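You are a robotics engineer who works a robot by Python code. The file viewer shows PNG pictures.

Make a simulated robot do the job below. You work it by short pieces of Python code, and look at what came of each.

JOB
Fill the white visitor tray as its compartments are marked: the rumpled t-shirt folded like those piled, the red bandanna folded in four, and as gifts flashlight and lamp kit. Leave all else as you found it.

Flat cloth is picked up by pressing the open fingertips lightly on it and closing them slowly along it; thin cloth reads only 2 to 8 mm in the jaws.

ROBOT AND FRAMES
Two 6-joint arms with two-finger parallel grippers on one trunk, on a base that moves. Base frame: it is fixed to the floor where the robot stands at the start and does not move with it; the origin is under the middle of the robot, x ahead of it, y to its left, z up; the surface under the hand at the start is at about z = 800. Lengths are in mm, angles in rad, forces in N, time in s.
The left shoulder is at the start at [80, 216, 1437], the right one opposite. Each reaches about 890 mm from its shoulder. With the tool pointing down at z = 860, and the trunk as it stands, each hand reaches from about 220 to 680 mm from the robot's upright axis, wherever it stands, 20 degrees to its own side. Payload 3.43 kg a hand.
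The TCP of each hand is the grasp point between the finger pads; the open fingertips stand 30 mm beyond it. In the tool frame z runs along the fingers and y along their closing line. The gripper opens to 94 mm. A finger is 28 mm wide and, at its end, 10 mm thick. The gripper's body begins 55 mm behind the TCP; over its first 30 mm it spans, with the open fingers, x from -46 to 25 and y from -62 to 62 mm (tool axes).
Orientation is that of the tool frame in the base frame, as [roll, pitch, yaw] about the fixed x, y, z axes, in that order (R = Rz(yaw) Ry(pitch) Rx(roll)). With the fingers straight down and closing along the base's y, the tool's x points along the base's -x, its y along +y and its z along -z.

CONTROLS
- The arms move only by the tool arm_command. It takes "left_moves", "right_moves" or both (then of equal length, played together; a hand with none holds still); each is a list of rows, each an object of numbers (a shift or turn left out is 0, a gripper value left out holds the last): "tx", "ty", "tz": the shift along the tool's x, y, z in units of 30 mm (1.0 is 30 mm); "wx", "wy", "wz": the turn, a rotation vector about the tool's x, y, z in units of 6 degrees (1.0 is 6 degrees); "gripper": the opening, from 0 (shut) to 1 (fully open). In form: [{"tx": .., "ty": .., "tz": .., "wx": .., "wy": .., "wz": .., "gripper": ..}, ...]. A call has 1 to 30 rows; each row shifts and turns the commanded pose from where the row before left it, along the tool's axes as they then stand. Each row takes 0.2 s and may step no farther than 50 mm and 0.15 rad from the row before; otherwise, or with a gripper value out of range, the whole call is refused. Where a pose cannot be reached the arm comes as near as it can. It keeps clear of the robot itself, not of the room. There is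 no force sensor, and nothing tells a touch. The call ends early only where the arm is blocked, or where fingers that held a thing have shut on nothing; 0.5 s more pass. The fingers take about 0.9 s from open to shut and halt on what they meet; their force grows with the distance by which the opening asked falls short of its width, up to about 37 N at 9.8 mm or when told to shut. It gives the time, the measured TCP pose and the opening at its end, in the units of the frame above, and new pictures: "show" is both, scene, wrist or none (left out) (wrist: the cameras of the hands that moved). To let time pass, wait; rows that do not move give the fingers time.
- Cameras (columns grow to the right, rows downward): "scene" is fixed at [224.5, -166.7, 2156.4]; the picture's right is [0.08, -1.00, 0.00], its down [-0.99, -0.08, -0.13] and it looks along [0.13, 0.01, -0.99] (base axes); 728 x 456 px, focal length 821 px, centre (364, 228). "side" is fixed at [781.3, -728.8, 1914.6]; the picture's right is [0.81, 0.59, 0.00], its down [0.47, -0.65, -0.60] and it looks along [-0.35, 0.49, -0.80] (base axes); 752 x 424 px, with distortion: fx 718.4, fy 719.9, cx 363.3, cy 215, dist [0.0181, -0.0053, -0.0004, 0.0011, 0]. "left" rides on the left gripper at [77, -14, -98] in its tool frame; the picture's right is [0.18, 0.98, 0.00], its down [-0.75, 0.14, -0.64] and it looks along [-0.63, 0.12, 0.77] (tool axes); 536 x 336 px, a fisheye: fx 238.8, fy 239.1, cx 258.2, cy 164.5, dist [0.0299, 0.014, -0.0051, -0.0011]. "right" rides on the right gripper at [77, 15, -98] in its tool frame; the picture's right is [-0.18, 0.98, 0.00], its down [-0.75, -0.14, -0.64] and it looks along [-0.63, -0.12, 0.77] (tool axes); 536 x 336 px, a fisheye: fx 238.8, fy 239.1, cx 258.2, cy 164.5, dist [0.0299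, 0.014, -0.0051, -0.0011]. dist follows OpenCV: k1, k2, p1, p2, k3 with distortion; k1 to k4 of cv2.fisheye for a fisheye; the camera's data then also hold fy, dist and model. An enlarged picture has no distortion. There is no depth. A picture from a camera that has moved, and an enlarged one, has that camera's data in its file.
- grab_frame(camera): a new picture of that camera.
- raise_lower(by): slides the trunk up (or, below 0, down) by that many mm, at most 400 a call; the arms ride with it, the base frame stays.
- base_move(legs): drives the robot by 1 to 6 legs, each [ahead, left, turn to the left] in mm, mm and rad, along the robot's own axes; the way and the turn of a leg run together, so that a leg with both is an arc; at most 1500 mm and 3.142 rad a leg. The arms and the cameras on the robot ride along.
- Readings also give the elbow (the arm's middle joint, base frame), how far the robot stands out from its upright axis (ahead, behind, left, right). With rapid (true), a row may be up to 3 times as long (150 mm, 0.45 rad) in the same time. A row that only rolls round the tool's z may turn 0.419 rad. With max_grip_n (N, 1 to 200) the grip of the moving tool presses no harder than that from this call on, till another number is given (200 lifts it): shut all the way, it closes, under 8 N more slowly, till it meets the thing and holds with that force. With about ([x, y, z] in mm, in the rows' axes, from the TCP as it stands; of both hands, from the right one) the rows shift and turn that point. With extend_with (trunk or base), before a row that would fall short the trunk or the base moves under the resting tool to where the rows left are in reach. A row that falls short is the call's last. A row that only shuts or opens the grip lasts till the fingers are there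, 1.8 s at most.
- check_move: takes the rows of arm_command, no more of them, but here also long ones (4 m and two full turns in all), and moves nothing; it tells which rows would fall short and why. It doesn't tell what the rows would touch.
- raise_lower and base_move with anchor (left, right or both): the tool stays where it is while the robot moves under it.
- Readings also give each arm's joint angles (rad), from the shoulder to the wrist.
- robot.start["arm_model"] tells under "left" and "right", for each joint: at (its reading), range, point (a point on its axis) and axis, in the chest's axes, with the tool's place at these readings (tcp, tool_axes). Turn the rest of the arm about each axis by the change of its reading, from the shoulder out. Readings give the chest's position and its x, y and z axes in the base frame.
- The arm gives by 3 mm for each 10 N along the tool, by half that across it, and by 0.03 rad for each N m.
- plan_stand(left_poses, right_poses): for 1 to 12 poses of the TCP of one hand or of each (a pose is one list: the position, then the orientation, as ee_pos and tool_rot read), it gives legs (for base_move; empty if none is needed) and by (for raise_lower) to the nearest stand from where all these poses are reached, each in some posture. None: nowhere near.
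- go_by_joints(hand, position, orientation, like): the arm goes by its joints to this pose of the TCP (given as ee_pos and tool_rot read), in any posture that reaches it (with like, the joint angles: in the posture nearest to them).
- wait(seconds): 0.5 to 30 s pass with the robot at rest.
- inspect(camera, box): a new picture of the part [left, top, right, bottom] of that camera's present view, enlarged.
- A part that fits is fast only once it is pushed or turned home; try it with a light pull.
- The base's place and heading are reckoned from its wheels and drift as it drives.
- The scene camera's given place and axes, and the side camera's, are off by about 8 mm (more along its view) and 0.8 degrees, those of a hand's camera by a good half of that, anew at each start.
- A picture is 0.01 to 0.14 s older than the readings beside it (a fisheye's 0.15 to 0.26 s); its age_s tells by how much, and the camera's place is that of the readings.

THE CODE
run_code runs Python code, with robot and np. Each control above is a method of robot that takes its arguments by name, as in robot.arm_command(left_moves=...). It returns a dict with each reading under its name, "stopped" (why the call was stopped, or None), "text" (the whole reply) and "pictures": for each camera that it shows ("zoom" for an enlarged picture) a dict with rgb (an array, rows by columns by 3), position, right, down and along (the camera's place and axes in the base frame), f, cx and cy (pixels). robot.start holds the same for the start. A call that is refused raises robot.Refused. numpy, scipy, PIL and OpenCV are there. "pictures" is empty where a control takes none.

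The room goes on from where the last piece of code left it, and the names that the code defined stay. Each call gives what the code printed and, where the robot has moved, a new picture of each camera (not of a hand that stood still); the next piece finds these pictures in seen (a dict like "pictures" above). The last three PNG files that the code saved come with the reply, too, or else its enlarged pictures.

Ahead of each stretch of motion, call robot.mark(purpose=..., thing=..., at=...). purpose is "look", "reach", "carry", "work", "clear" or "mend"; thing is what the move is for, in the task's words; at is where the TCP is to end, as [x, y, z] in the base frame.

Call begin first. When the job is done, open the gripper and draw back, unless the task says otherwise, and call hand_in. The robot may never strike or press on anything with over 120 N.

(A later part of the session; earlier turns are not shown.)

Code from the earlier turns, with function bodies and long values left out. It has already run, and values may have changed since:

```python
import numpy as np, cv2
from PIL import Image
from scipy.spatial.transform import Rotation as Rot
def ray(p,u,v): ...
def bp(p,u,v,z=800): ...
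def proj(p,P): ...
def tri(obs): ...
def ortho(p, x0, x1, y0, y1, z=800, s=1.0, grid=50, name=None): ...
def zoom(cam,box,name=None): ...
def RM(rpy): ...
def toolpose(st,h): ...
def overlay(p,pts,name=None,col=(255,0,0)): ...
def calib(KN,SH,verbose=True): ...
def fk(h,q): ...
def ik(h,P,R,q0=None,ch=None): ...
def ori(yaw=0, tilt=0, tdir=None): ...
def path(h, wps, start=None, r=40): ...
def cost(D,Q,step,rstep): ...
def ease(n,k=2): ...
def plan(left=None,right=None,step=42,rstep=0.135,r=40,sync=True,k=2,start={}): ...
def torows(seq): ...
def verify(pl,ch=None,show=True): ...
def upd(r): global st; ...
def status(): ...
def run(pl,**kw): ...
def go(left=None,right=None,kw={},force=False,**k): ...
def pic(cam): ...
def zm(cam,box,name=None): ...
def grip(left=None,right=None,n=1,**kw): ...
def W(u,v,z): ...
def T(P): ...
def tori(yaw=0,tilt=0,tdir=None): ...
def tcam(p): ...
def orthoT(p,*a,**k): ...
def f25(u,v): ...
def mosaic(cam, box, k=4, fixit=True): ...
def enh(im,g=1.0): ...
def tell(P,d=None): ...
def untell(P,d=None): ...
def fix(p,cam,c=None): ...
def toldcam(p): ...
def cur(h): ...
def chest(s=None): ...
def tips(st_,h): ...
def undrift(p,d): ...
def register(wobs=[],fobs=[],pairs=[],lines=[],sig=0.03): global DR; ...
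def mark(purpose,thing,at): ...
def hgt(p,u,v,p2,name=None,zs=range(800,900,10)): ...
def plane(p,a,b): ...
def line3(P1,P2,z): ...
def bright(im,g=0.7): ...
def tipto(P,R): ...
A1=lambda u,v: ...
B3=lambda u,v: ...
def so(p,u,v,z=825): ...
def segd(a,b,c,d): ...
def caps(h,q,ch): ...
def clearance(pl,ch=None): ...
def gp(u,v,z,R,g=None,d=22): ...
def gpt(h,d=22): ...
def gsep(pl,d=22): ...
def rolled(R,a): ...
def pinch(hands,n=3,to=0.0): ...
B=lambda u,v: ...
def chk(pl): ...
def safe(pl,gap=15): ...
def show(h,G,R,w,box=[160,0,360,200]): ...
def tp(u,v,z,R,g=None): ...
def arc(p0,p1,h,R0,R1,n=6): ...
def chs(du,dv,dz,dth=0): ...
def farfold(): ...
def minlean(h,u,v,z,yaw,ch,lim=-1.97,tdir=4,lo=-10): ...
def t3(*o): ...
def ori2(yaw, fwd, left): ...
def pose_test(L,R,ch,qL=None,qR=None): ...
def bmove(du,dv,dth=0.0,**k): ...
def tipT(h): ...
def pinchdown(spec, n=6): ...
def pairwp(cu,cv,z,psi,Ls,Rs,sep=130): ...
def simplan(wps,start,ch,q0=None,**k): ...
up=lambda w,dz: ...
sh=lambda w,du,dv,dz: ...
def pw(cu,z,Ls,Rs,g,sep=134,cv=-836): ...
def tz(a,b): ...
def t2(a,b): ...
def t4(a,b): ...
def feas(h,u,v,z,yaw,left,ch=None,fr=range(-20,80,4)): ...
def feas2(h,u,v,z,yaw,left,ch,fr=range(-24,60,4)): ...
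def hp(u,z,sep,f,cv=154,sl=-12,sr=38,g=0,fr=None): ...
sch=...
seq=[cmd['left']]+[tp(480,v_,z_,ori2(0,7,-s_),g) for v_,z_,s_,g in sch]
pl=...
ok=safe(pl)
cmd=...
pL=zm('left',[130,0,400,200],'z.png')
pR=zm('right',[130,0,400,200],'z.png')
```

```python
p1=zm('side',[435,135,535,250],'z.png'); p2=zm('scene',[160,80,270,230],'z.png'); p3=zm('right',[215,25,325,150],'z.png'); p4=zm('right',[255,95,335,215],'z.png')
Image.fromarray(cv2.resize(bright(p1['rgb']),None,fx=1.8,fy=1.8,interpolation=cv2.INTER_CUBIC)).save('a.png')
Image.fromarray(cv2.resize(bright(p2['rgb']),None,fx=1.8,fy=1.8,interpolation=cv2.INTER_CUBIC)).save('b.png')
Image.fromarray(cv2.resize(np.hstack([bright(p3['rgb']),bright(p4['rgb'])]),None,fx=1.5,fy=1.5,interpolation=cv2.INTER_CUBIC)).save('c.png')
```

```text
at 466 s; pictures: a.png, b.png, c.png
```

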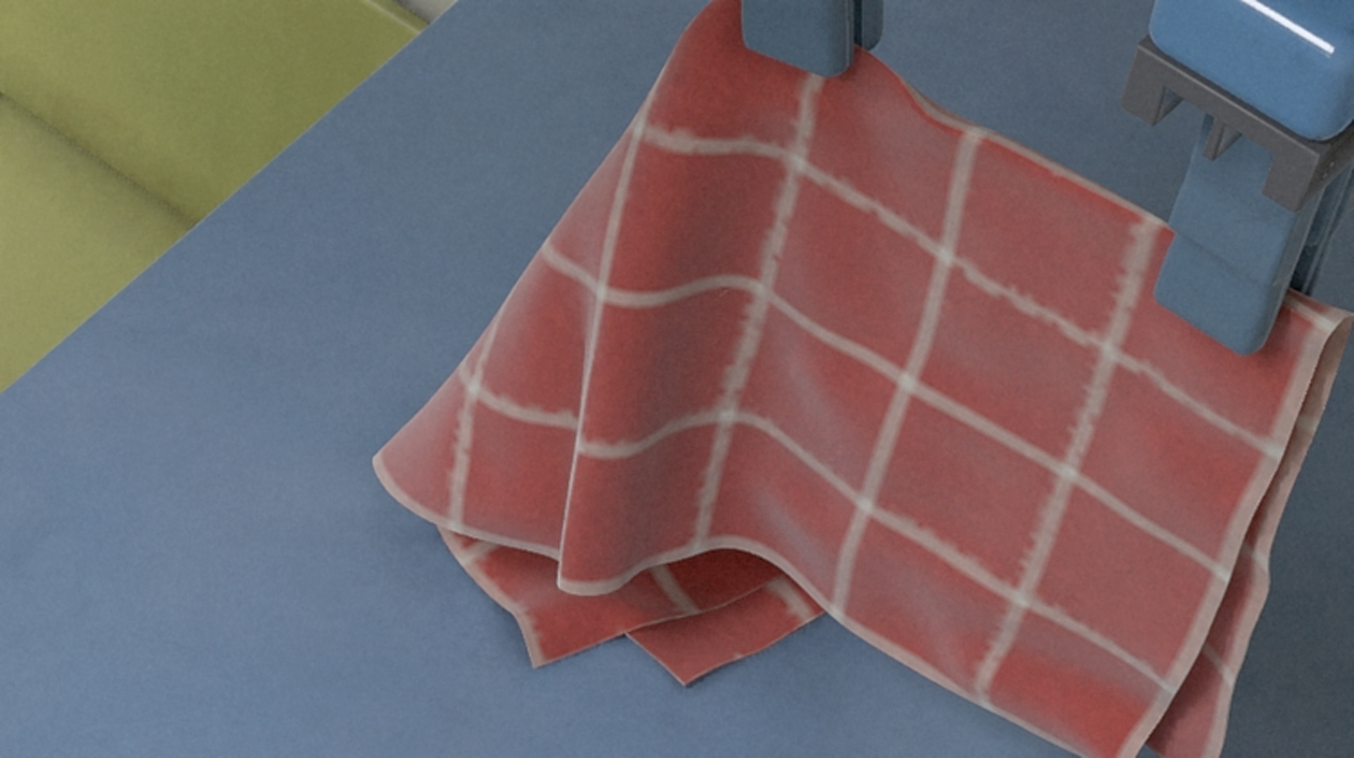

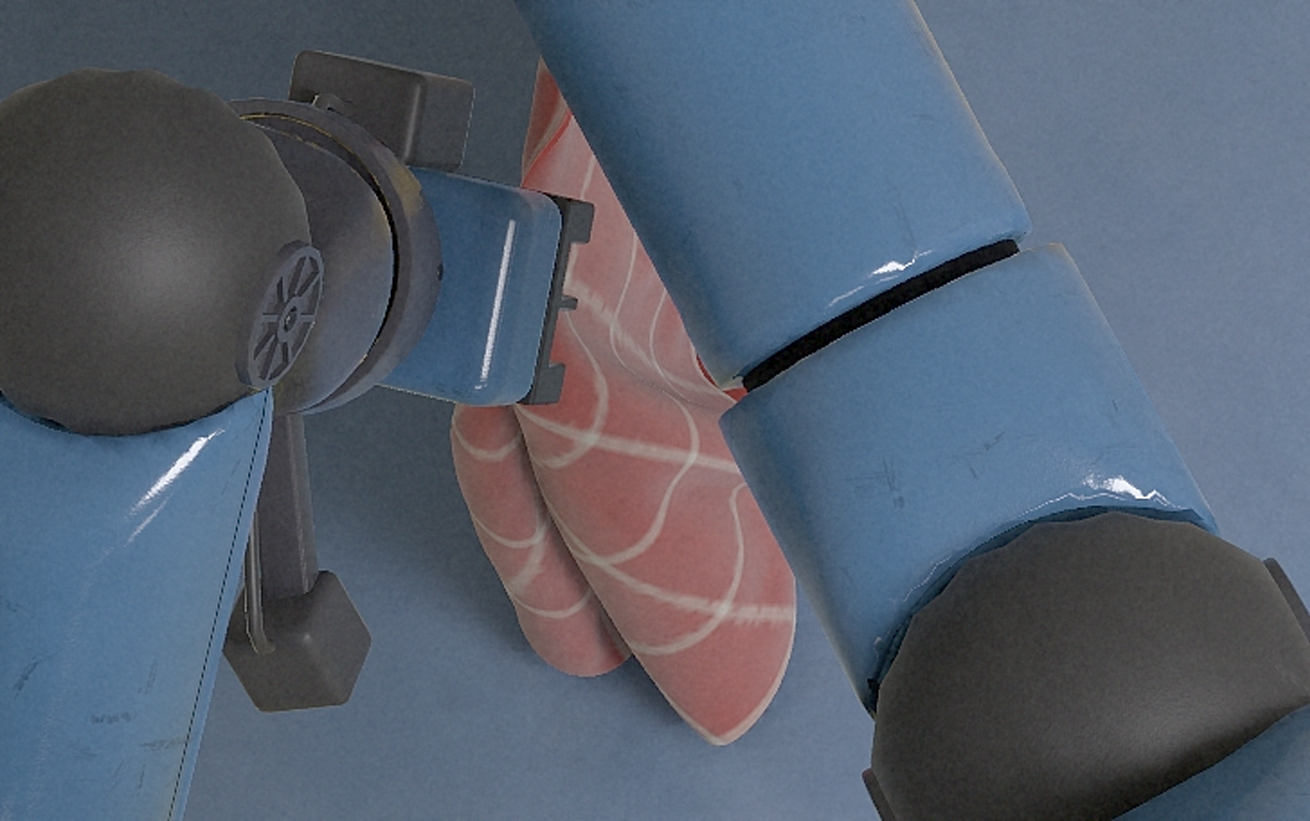

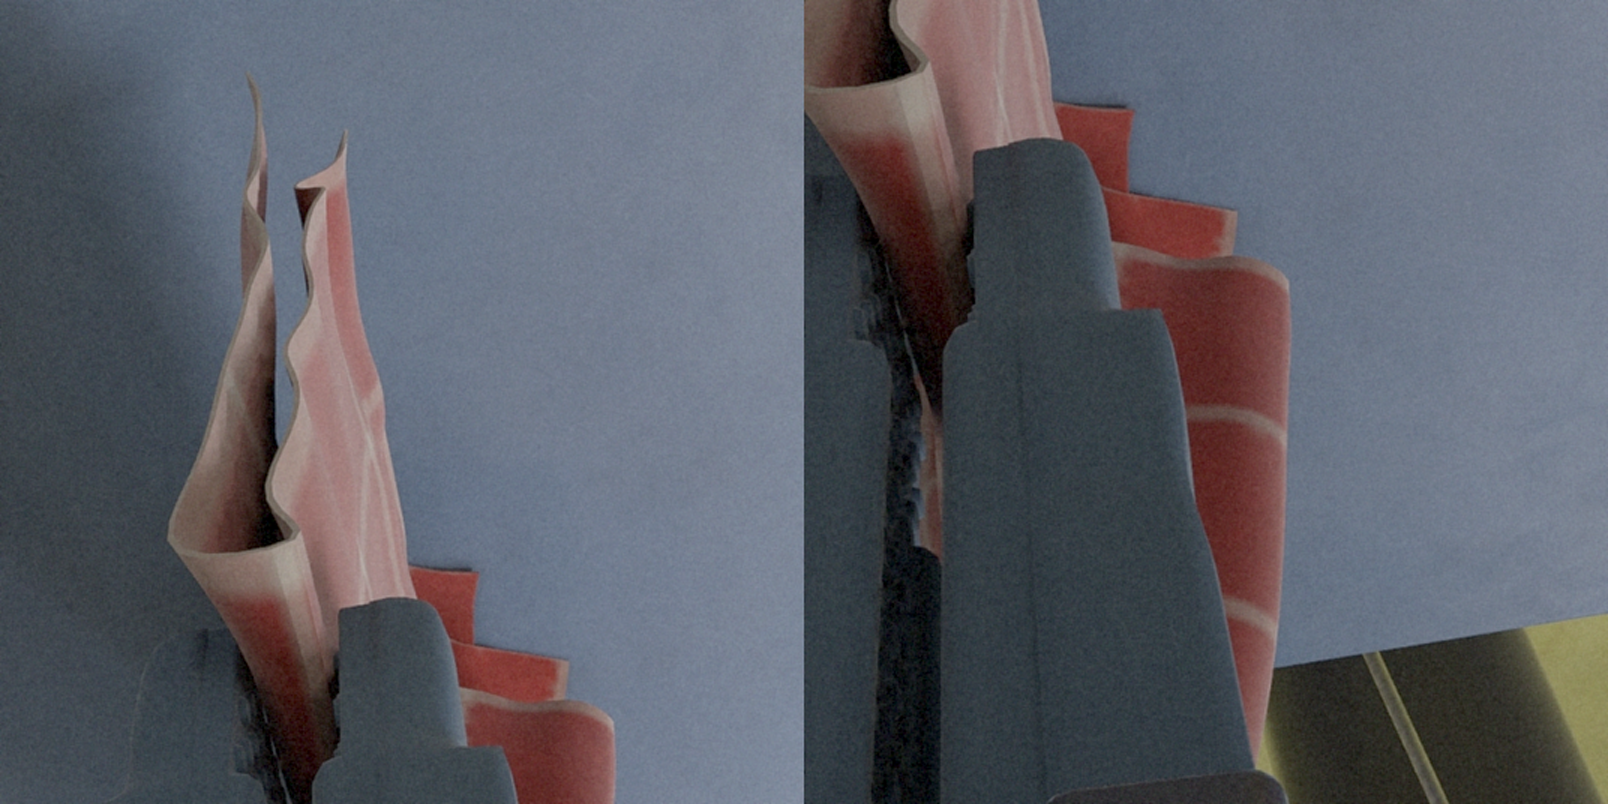

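```python
RZ=lambda a:Rot.from_euler('z',a,degrees=True).as_matrix(); RY=lambda a:Rot.from_euler('y',a,degrees=True).as_matrix(); RX=lambda a:Rot.from_euler('x',a,degrees=True).as_matrix()
TT=RZ(-7.15)
def pairpose(u,v,z,psi,phi,tw=15,outl=0,sep=126,adv=0,gR=0,dn=0):
    # L tips at (u,v,z); psi: turn of the pair about the vertical; phi: dip of the held fold toward R; tw: L's in-plane lean toward R; outl: lean out of the sheet's plane
    M=RZ(psi)@RY(phi); b=lambda yaw:TT.T@ori2(yaw,0,0)
    RL=TT@RZ(psi)@RX(outl)@RY(phi-tw)@b(0); RR=TT@RZ(psi)@RX(outl)@RY(phi)@b(180)
    p=np.array([u,v,z])+M@np.array([sep,dn,-adv])
    return tp(u,v,z,RL,0),tp(*p,RR,gR)
a,b=pairpose(480,147,1027,0,0); print((a[0]-cur('left')[0]).round(),(b[0]-cur('right')[0]).round(),Rot.from_matrix(a[1].T@cur('left')[1]).magnitude(),Rot.from_matrix(b[1].T@cur('right')[1]).magnitude())
ch=chest(); qL=[0,0.1,0,2,0,-1.6,-1.5]; qR=[-0.6,0.3,0,1.6,0,-1.6,-0.8]
for U in (600,660):
  for vL in (120,200):
    for phi,tw in ((55,20),(65,25)):
        print(U,vL,phi,end=' '); pose_test(*pairpose(U,vL,1115,-90,phi,tw),ch,qL,qR)
```

```text
[-0. -2.  1.] [ 0. -2. -3.] 0.08210384209399098 0.03162867822644376
600 120 55 L [-0.49  0.39  0.    1.63 -0.73 -2.01 -1.49] 48.0 R [-0.16  0.25  0.    1.42  0.94 -1.47 -1.39] 0.0 gap [64  2  2]
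600 120 65 L [-0.52  0.4   0.    1.58 -0.81 -2.01 -1.5 ] 46.2 R [-0.16  0.26  0.    1.25  1.14 -1.38 -1.55] 0.0 gap [74  2  2]
600 200 55 L [-0.33  0.33  0.    1.74 -0.74 -2.01 -1.66] 34.5 R [-0.33  0.31  0.    1.32  0.91 -1.32 -1.3 ] 0.0 gap [67  2  2]
600 200 65 L [-0.36  0.34  0.    1.7  -0.82 -2.01 -1.66] 30.8 R [-0.33  0.33  0.    1.15  1.14 -1.21 -1.5 ] 0.0 gap [79  2  2]
660 120 55 L [-0.44  0.6   0.    1.32 -0.68 -2.01 -1.46] 24.1 R [-0.14  0.43  0.    1.14  0.95 -1.44 -1.47] 0.0 gap [69  2  2]
660 120 65 L [-0.46  0.62  0.    1.26 -0.76 -2.01 -1.45] 21.6 R [-0.14  0.47  0.    0.94  1.16 -1.35 -1.65] 0.0 gap [80  2  2]
660 200 55 L [-0.29  0.53  0.    1.46 -0.69 -2.01 -1.62] 14.9 R [-0.29  0.5   0.    1.03  0.94 -1.29 -1.42] 0.0 gap [73  2  2]
660 200 65 L [-0.32  0.54  0.    1.41 -0.78 -2.01 -1.61] 10.9 R [-0.29  0.55  0.    0.8   1.18 -1.19 -1.65] 0.0 gap [85  2  2]
at 466 s; pictures: none, as the robot has not moved
```

```python
def pairpose(u,v,z,psi,phi,tw=15,oL=0,oR=0,sep=126,adv=0,gR=0,dn=0):
    M=RZ(psi)@RY(phi); b=lambda yaw:TT.T@ori2(yaw,0,0)
    RL=TT@RZ(psi)@RX(oL)@RY(phi-tw)@b(0); RR=TT@RZ(psi)@RX(oR)@RY(phi)@b(180)
    p=np.array([u,v,z])+M@np.array([sep,dn,-adv])
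    return tp(u,v,z,RL,0),tp(*p,RR,gR)
for U,vL,zL,psi,oL in ((640,200,1110,-90,15),(640,200,1110,-100,12),(650,180,1110,-105,10),(640,160,1110,-105,14)):
    for phi,tw in ((0,12),(30,18),(60,25)):
        print(U,vL,psi,phi,end=' '); pose_test(*pairpose(U,vL,zL-(60-phi)*1.2,psi,phi,tw,oL),ch,qL,qR)
```

```text
640 200 -90 0 L [ 0.08  0.26  0.    1.76  0.24 -1.78 -1.63] 0.0 R [-0.54  0.64  0.    1.18  0.   -1.83 -1.  ] 0.0 gap [63  2  2]
640 200 -90 30 L [-0.15  0.3   0.    1.83 -0.25 -1.88 -1.53] 0.0 R [-0.37  0.47  0.    1.29  0.48 -1.54 -1.13] 0.0 gap [75  2  2]
640 200 -90 60 L [-0.33  0.37  0.    1.72 -0.72 -1.94 -1.5 ] 0.0 R [-0.3   0.45  0.    1.03  1.05 -1.24 -1.49] 0.0 gap [89  2  2]
640 200 -100 0 L [ 0.09  0.32  0.    1.69  0.27 -1.85 -1.79] 0.0 R [-0.56  0.59  0.    1.28  0.   -1.87 -0.81] 0.0 gap [62  2  2]
640 200 -100 30 L [-0.12  0.31  0.    1.82 -0.2  -1.9  -1.71] 0.0 R [-0.41  0.37  0.    1.45  0.42 -1.51 -0.92] 0.0 gap [74  2  2]
640 200 -100 60 L [-0.32  0.33  0.    1.78 -0.67 -1.91 -1.68] 0.0 R [-0.34  0.3   0.    1.25  0.99 -1.1  -1.3 ] 0.0 gap [89  2  2]
650 180 -105 0 L [ 0.05  0.37  0.    1.61  0.27 -1.87 -1.83] 0.0 R [-0.54  0.56  0.    1.33  0.   -1.89 -0.74] 0.0 gap [61  2  2]
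650 180 -105 30 L [-0.16  0.35  0.    1.76 -0.2  -1.91 -1.77] 0.0 R [-0.39  0.33  0.    1.51  0.4  -1.5  -0.85] 0.0 gap [74  2  2]
650 180 -105 60 L [-0.35  0.36  0.    1.75 -0.66 -1.9  -1.74] 0.0 R [-0.32  0.25  0.    1.32  0.96 -1.05 -1.23] 0.0 gap [89  2  2]
640 160 -105 0 L [ 0.02  0.3   0.    1.7   0.28 -1.82 -1.81] 0.0 R [-0.51  0.5   0.    1.43  0.   -1.93 -0.77] 0.0 gap [63  2  2]
640 160 -105 30 L [-0.2   0.29  0.    1.84 -0.2  -1.86 -1.71] 0.0 R [-0.36  0.28  0.    1.58  0.41 -1.53 -0.87] 0.0 gap [75  2  2]
640 160 -105 60 L [-0.4   0.32  0.    1.8  -0.67 -1.88 -1.67] 0.0 R [-0.28  0.2   0.    1.39  0.96 -1.09 -1.24] 0.0 gap [89  2  2]
at 466 s; pictures: none, as the robot has not moved
```

```python
P0=dict(u=640,v=190,z=1110,psi=-95,phi=58,tw=24,oL=15)
wps=[pairpose(515,170,1058,-18,8,18,0),pairpose(560,190,1085,-42,22,20,6),pairpose(612,195,1103,-70,42,22,12),pairpose(**P0)]
pl=plan([w[0] for w in wps],[w[1] for w in wps],step=30,rstep=0.1,r=30)
ok=safe(pl); print(ok,len(pl['left'])); verify(pl); clearance(pl); gsep(pl,30)
```

```text
left rows 22 maxerr 34.5 bad [5, 6, 7, 8, 9, 10, 11, 12, 13, 14, 15, 16, 17, 18] qmin [-0.34 -0.18  0.    1.77 -0.68 -2.01 -1.56] qmax [-0.09  0.36  0.    2.25  0.05 -1.8   0.15] dq 0.11 elbow end [ 318.  115. 1167.]
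right rows 22 maxerr 0.0 bad [] qmin [-0.69  0.36  0.    0.75 -0.02 -1.76 -2.43] qmax [-0.29  0.85  0.    1.2   0.98 -1.21 -1.36] dq 0.08 elbow end [ 292. -215. 1170.]
CHECK: left hand would fall short: row 5, 6, 7, 8, 9, 10, 11, 12, 13, 14, 15 (row 5: joint 5 at its end (1 is at the shoulder); short by 8.0 mm and 0.052 rad; no clear posture reaches the last pose from here; it does with the base 0.0 mm ahead and -200.0 to the left; with extend_with the robot looks for a place from which the rows are in reach)
False 23
left rows 22 maxerr 34.5 bad [5, 6, 7, 8, 9, 10, 11, 12, 13, 14, 15, 16, 17, 18] qmin [-0.34 -0.18  0.    1.77 -0.68 -2.01 -1.56] qmax [-0.09  0.36  0.    2.25  0.05 -1.8   0.15] dq 0.11 elbow end [ 318.  115. 1167.]
right rows 22 maxerr 0.0 bad [] qmin [-0.69  0.36  0.    0.75 -0.02 -1.76 -2.43] qmax [-0.29  0.85  0.    1.2   0.98 -1.21 -1.36] dq 0.08 elbow end [ 292. -215. 1170.]
arm gap [36, 38, 42, 49, 56, 65, 72, 77, 78, 78, 77, 76, 76, 75, 75, 75, 76, 78, 81, 83, 85, 86, 87] lowest body z 985
sep [125, 125, 124, 123, 123, 123, 122, 122, 122, 122, 122, 121, 121, 121, 121, 122, 122, 123, 123, 123, 124, 125, 125]
at 466 s; pictures: scene, side
```

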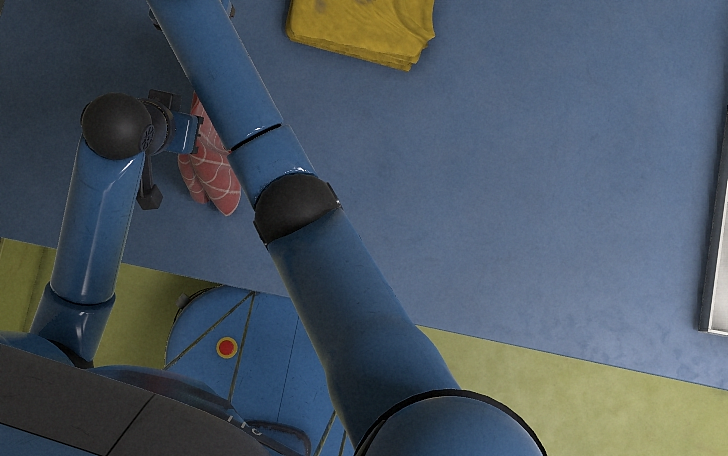

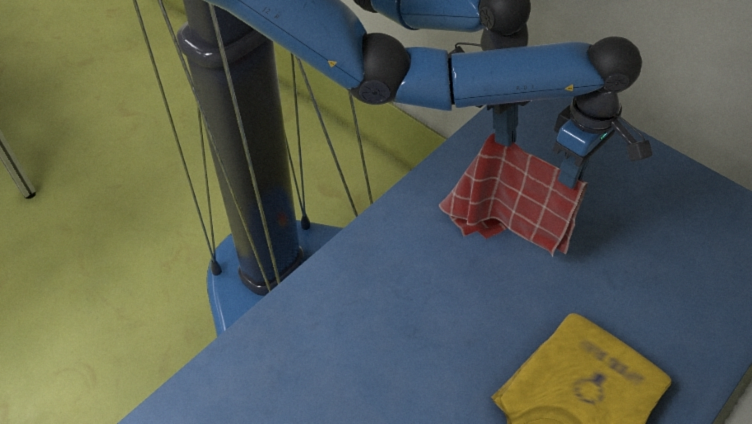

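```python
wps=[pairpose(525,170,1052,-26,0,18,5),pairpose(585,188,1075,-56,6,19,13),pairpose(632,194,1096,-84,28,22,17),pairpose(**P0)]
pl=plan([w[0] for w in wps],[w[1] for w in wps],step=30,rstep=0.1,r=30)
ok=safe(pl); print(ok,len(pl['left'])); verify(pl); gsep(pl,30)
if ok:
    mark('mend','red bandanna',pl['right'][-1][0]); run(pl); print(tipT('left'),tipT('right')); cmd={h:pl[h][-1] for h in pl}
    pL=zm('left',[130,0,400,220],'z.png'); pR=zm('right',[130,0,400,220],'z.png'); pS=zm('side',[480,120,700,330],'c.png')
    Image.fromarray(np.hstack([bright(pL['rgb']),bright(cv2.resize(pR['rgb'],pL['rgb'].shape[1::-1]))])).save('b.png')
```

```text
True 25
left rows 24 maxerr 0.0 bad [] qmin [-0.34 -0.18  0.    1.77 -0.68 -1.94 -1.56] qmax [-0.03  0.34  0.    2.25  0.07 -1.8   0.15] dq 0.11 elbow end [ 318.  115. 1167.]
right rows 24 maxerr 0.0 bad [] qmin [-0.69  0.36  0.    1.02 -0.02 -1.83 -2.43] qmax [-0.3   0.73  0.    1.3   0.98 -1.21 -1.2 ] dq 0.1 elbow end [ 292. -215. 1170.]
sep [125, 125, 123, 122, 122, 122, 122, 122, 121, 121, 121, 121, 121, 120, 120, 120, 120, 121, 121, 121, 121, 121, 123, 124, 125]
left at [ 648.4760359    94.08669284 1135.        ] err [-0.4  0.3  1. ] rot err 0.006 w 1.7
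right at [ 639.64228539   19.00423915 1019.4       ] err [0.4 0.3 0.4] rot err 0.005 w 2.0
[ 639.7  190.1 1110.9] [ 634.5  123.7 1003.4]
at 472 s; pictures: scene, right, left, side, z.png, c.png, b.png
```

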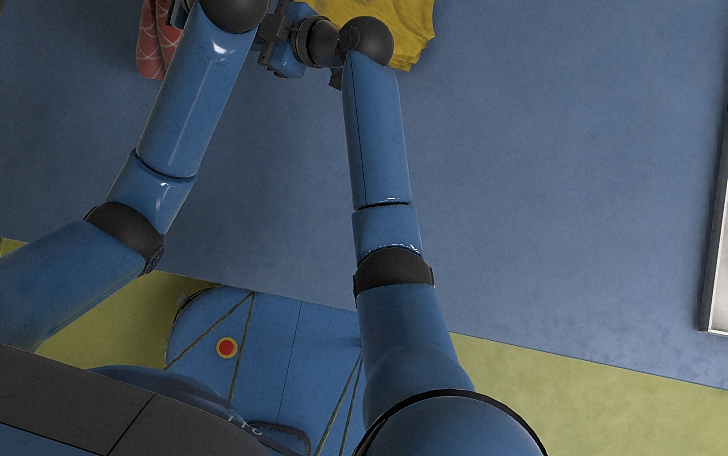

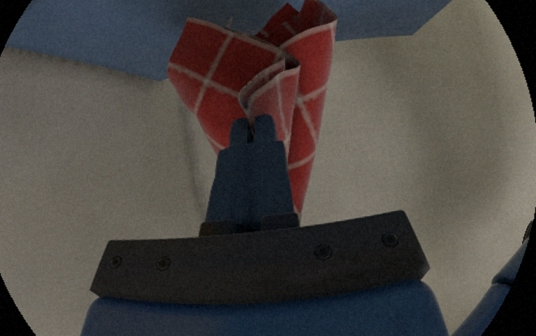

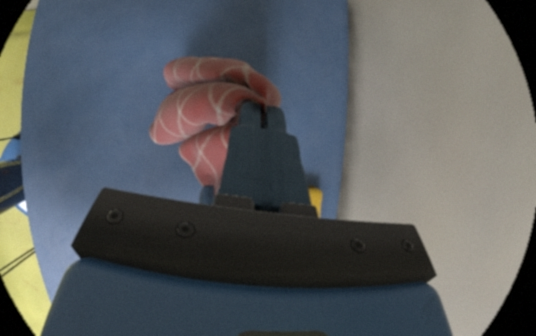

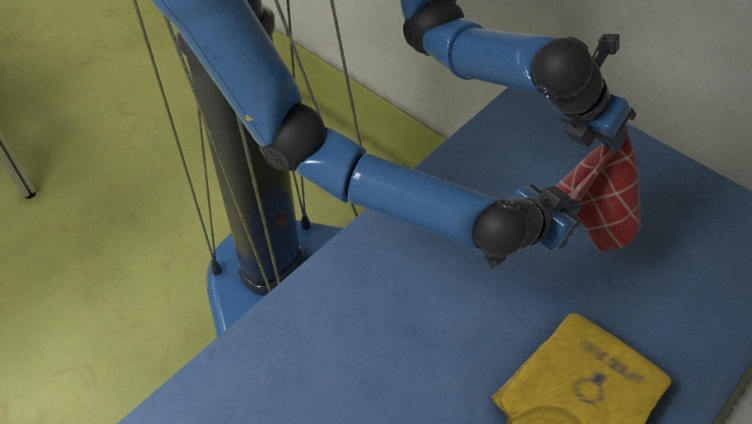

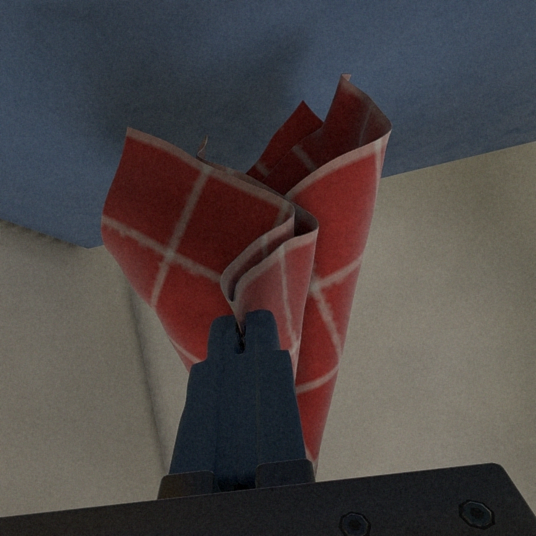

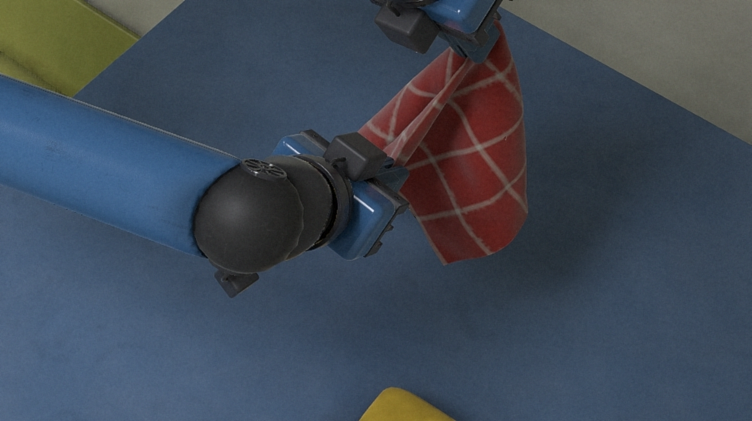

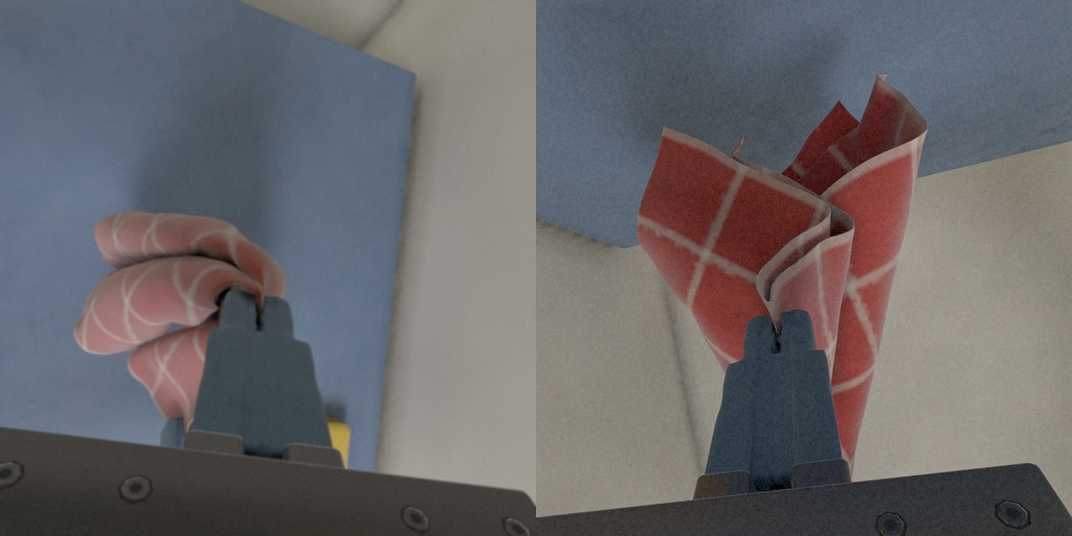

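```python
p3=zm('right',[215,0,345,130],'z.png'); p1=zm('side',[545,120,660,260],'z.png'); p2=zm('scene',[115,0,215,95],'z.png')
Image.fromarray(cv2.resize(bright(p3['rgb']),None,fx=2,fy=2,interpolation=cv2.INTER_CUBIC)).save('a.png')
Image.fromarray(cv2.resize(bright(p1['rgb']),None,fx=1.6,fy=1.6,interpolation=cv2.INTER_CUBIC)).save('b.png')
Image.fromarray(bright(p2['rgb'])).save('c.png')
```

```text
at 472 s; pictures: a.png, b.png, c.png
```

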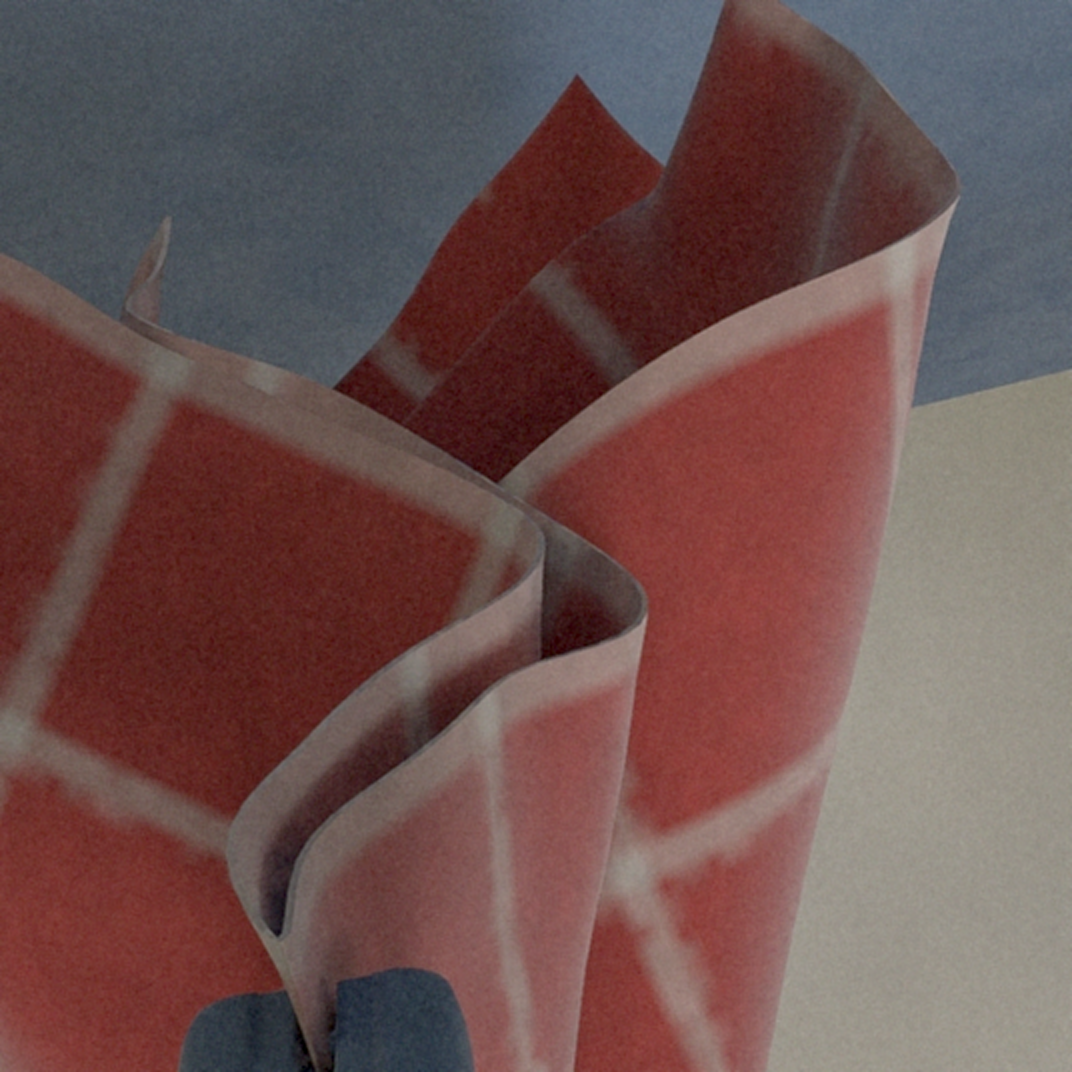

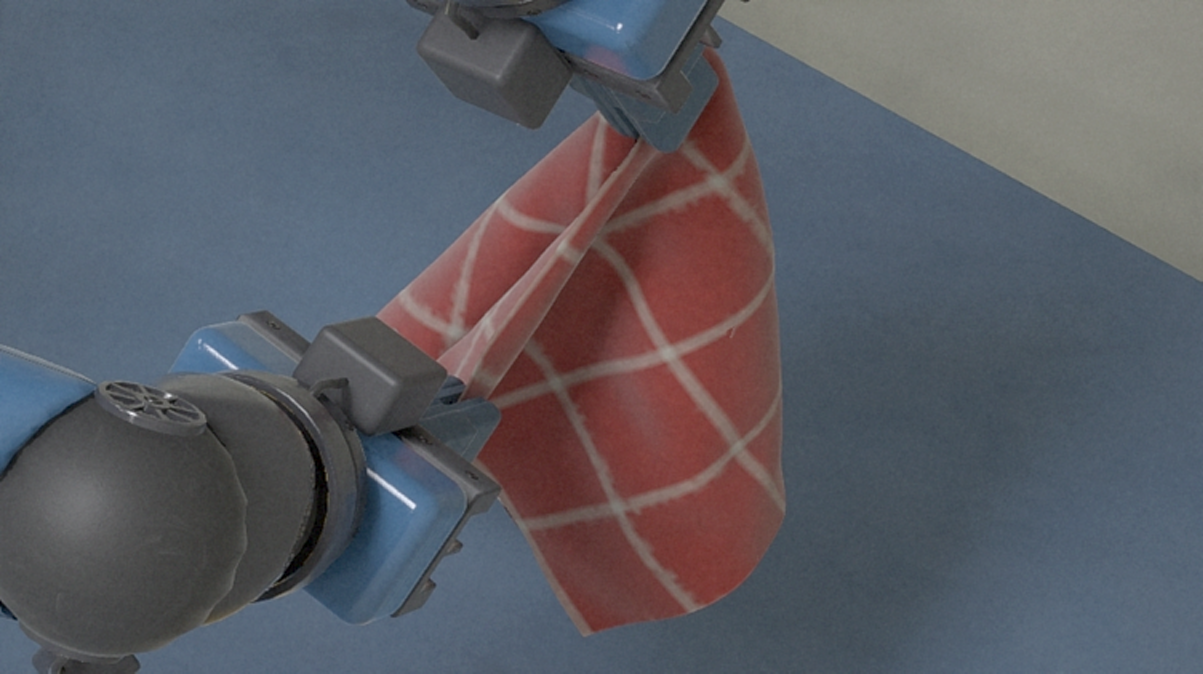

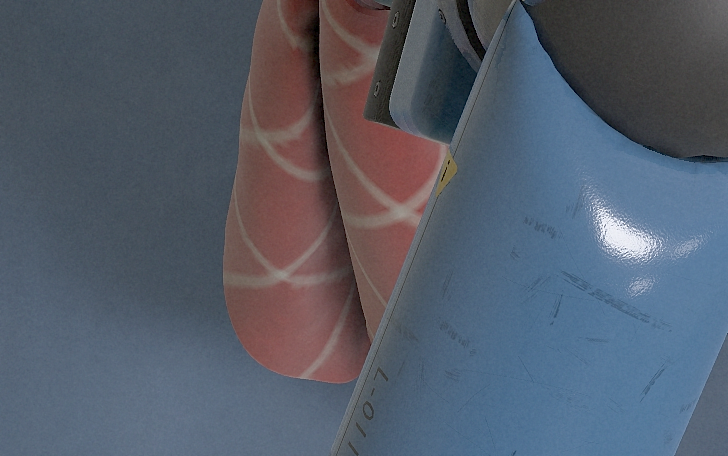

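```python
A0=pairpose(605,320,1095,-45,0,14,22,18)
wps=[pairpose(625,250,1108,-72,28,20,19,8),A0]
pl=plan([w[0] for w in wps],[w[1] for w in wps],step=30,rstep=0.1,r=30)
ok=safe(pl); print(ok,len(pl['left'])); verify(pl); gsep(pl,30)
q0={h:ik(h,pl[h][-1][0],pl[h][-1][1])[0] for h in pl}
lay=[pairpose(562,277,985,-45,0,12,18,16),pairpose(500,215,890,-45,0,10,18,18),pairpose(440,155,826,-45,0,10,22,22)]
_=simplan(lay,A0,chest(),q0=q0)
```

```text
True 16
left rows 15 maxerr 0.0 bad [] qmin [-0.34  0.15  0.    1.77 -0.68 -1.96 -1.57] qmax [ 0.24  0.34  0.    2.07  0.03 -1.77 -1.09] dq 0.07 elbow end [ 266.  195. 1143.]
right rows 15 maxerr 0.0 bad [] qmin [-0.68  0.36  0.    0.82  0.02 -1.54 -1.65] qmax [-0.3   0.91  0.    1.21  0.97 -1.22 -1.33] dq 0.08 elbow end [ 393.  -77. 1304.]
sep [126, 125, 123, 121, 120, 120, 121, 122, 122, 121, 119, 119, 119, 122, 124, 125]
gap [64, 63, 62, 60, 59, 57, 56, 54, 54, 54, 54, 54] 
err [0, 0, 0, 0, 0, 0, 0, 0, 0, 0, 0, 0]
left [-0.41 -0.35  0.    1.71 -0.32 -1.77 -1.09] [ 0.24  0.15  0.    2.07  0.03 -1.06 -0.32]
right [-0.68  0.11  0.    0.82  0.02 -1.42 -1.72] [-0.63  0.91  0.    1.27  0.06 -1.   -1.65]
at 472 s; pictures: scene, side
```

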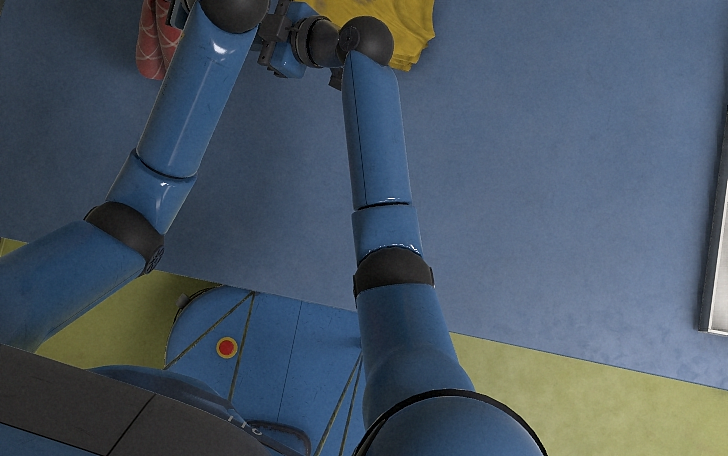

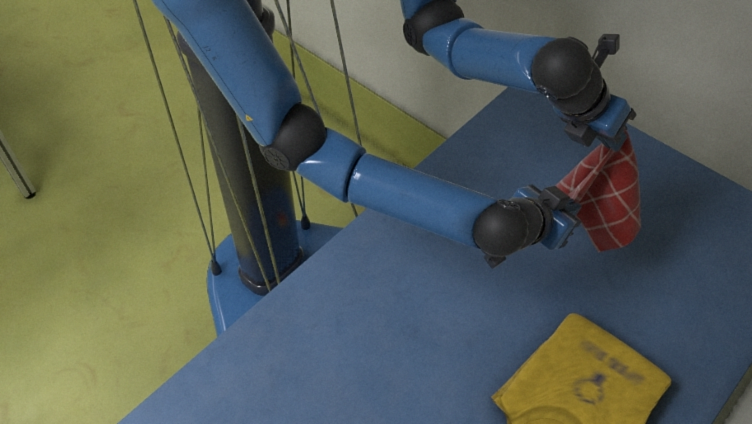

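```python
mark('mend','red bandanna',lay[-1][0][0]); run(pl); print(tipT('left'),tipT('right')); cmd={h:pl[h][-1] for h in pl}
pL=zm('left',[130,0,400,220],'z.png'); pR=zm('right',[130,0,400,220],'z.png'); pS=zm('side',[510,70,730,280],'c.png')
Image.fromarray(np.hstack([bright(pL['rgb']),bright(cv2.resize(pR['rgb'],pL['rgb'].shape[1::-1]))])).save('b.png')
```

```text
left at [ 626.66952231  241.19673997 1122.3       ] err [-0.4 -0.1  0.3] rot err 0.001 w 2.0
right at [ 710.22351144  136.69396058 1123.9       ] err [ 0.1 -0.3  0.4] rot err 0.004 w 2.0
[ 604.6  319.9 1095.3] [ 694.2  230.7 1095.4]
at 476 s; pictures: scene, right, left, side, z.png, c.png, b.png
```

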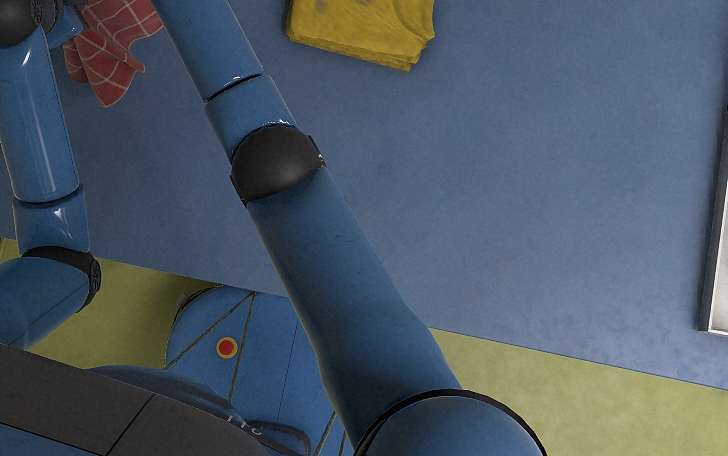

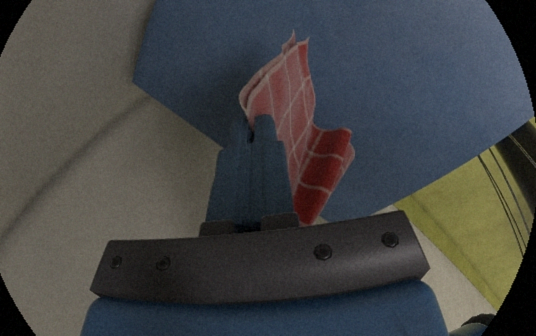

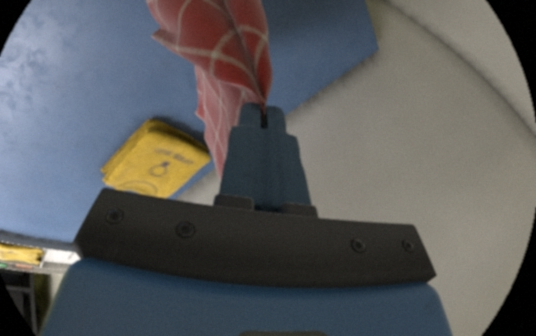

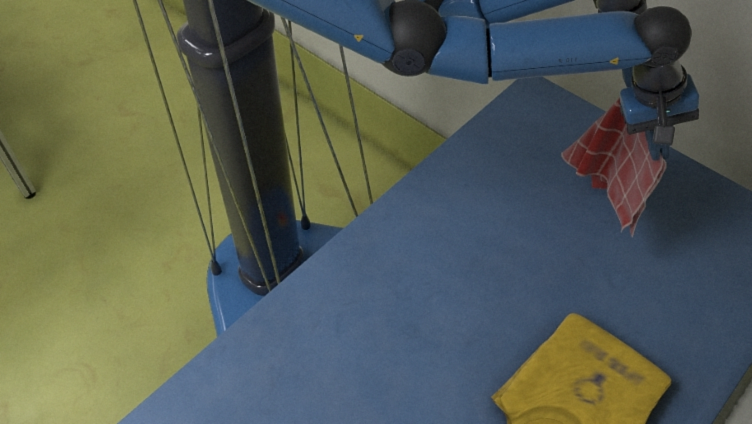

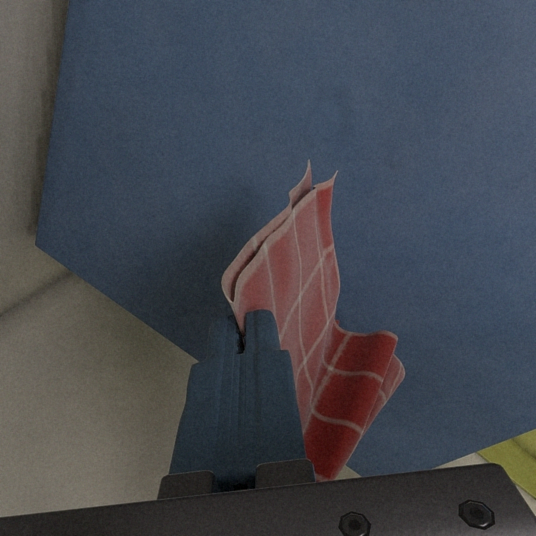

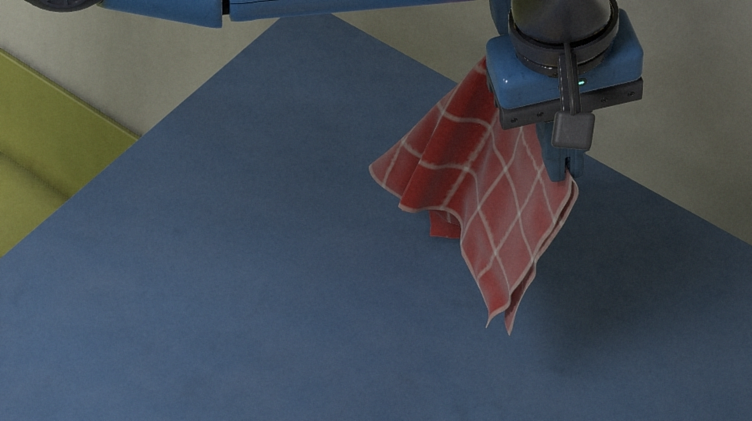

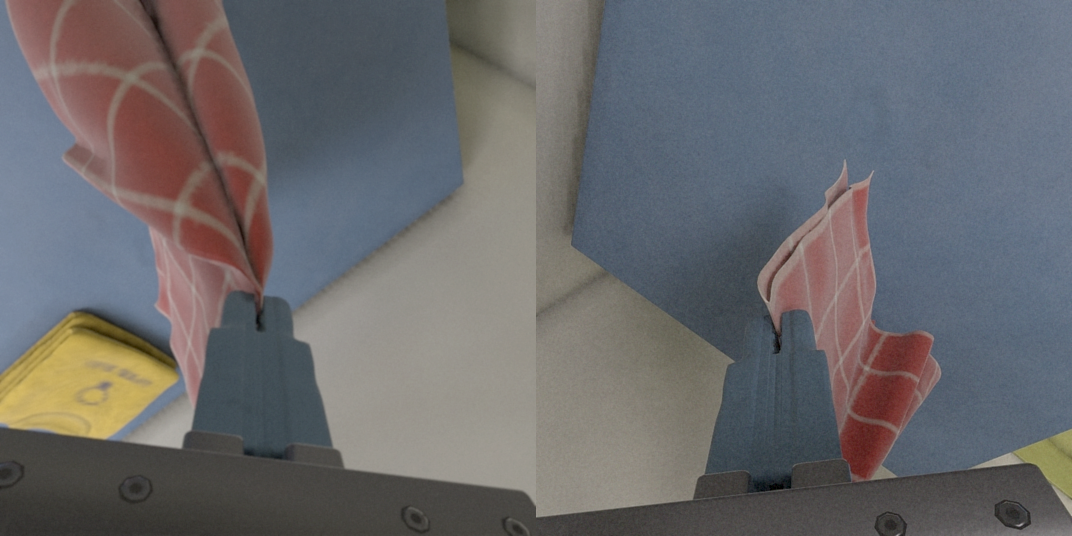

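```python
lay=[pairpose(566,281,992,-45,0,12,18,16),pairpose(520,235,945,-45,0,11,18,17),pairpose(470,185,875,-45,0,10,20,20),pairpose(440,155,824,-45,0,10,22,22)]
pl=plan([w[0] for w in lay],[w[1] for w in lay],step=26,r=30)
ok=safe(pl); print(ok,len(pl['left']))
if ok:
    run(pl); print(tipT('left'),tipT('right')); cmd={h:pl[h][-1] for h in pl}
    pL=zm('left',[130,0,500,230],'z.png'); pR=zm('right',[60,0,400,230],'z.png'); pS=zm('side',[430,150,680,330],'c.png')
    Image.fromarray(np.hstack([bright(pL['rgb']),bright(cv2.resize(pR['rgb'],pL['rgb'].shape[1::-1]))])).save('b.png')
    m=mosaic('scene',[60,10,340,230],k=2)
    Image.fromarray(np.hstack([bright(orthoT(p,380,740,0,360,z=803,s=2.2,grid=20)) for p in (m,pS)])).save('a.png')
```

```text
True 18
left at [444.16637529  96.13671332 851.8       ] err [ 0.2 -0.2  0.4] rot err 0.006 w 1.7
right at [523.54858328  -5.37838435 852.3       ] err [-0.8  2.   0.5] rot err 0.004 w 2.0
[440.1 154.7 824.3] [528.1  67.9 824.5]
at 481 s; pictures: scene, right, left, side, c.png, b.png, a.png
```

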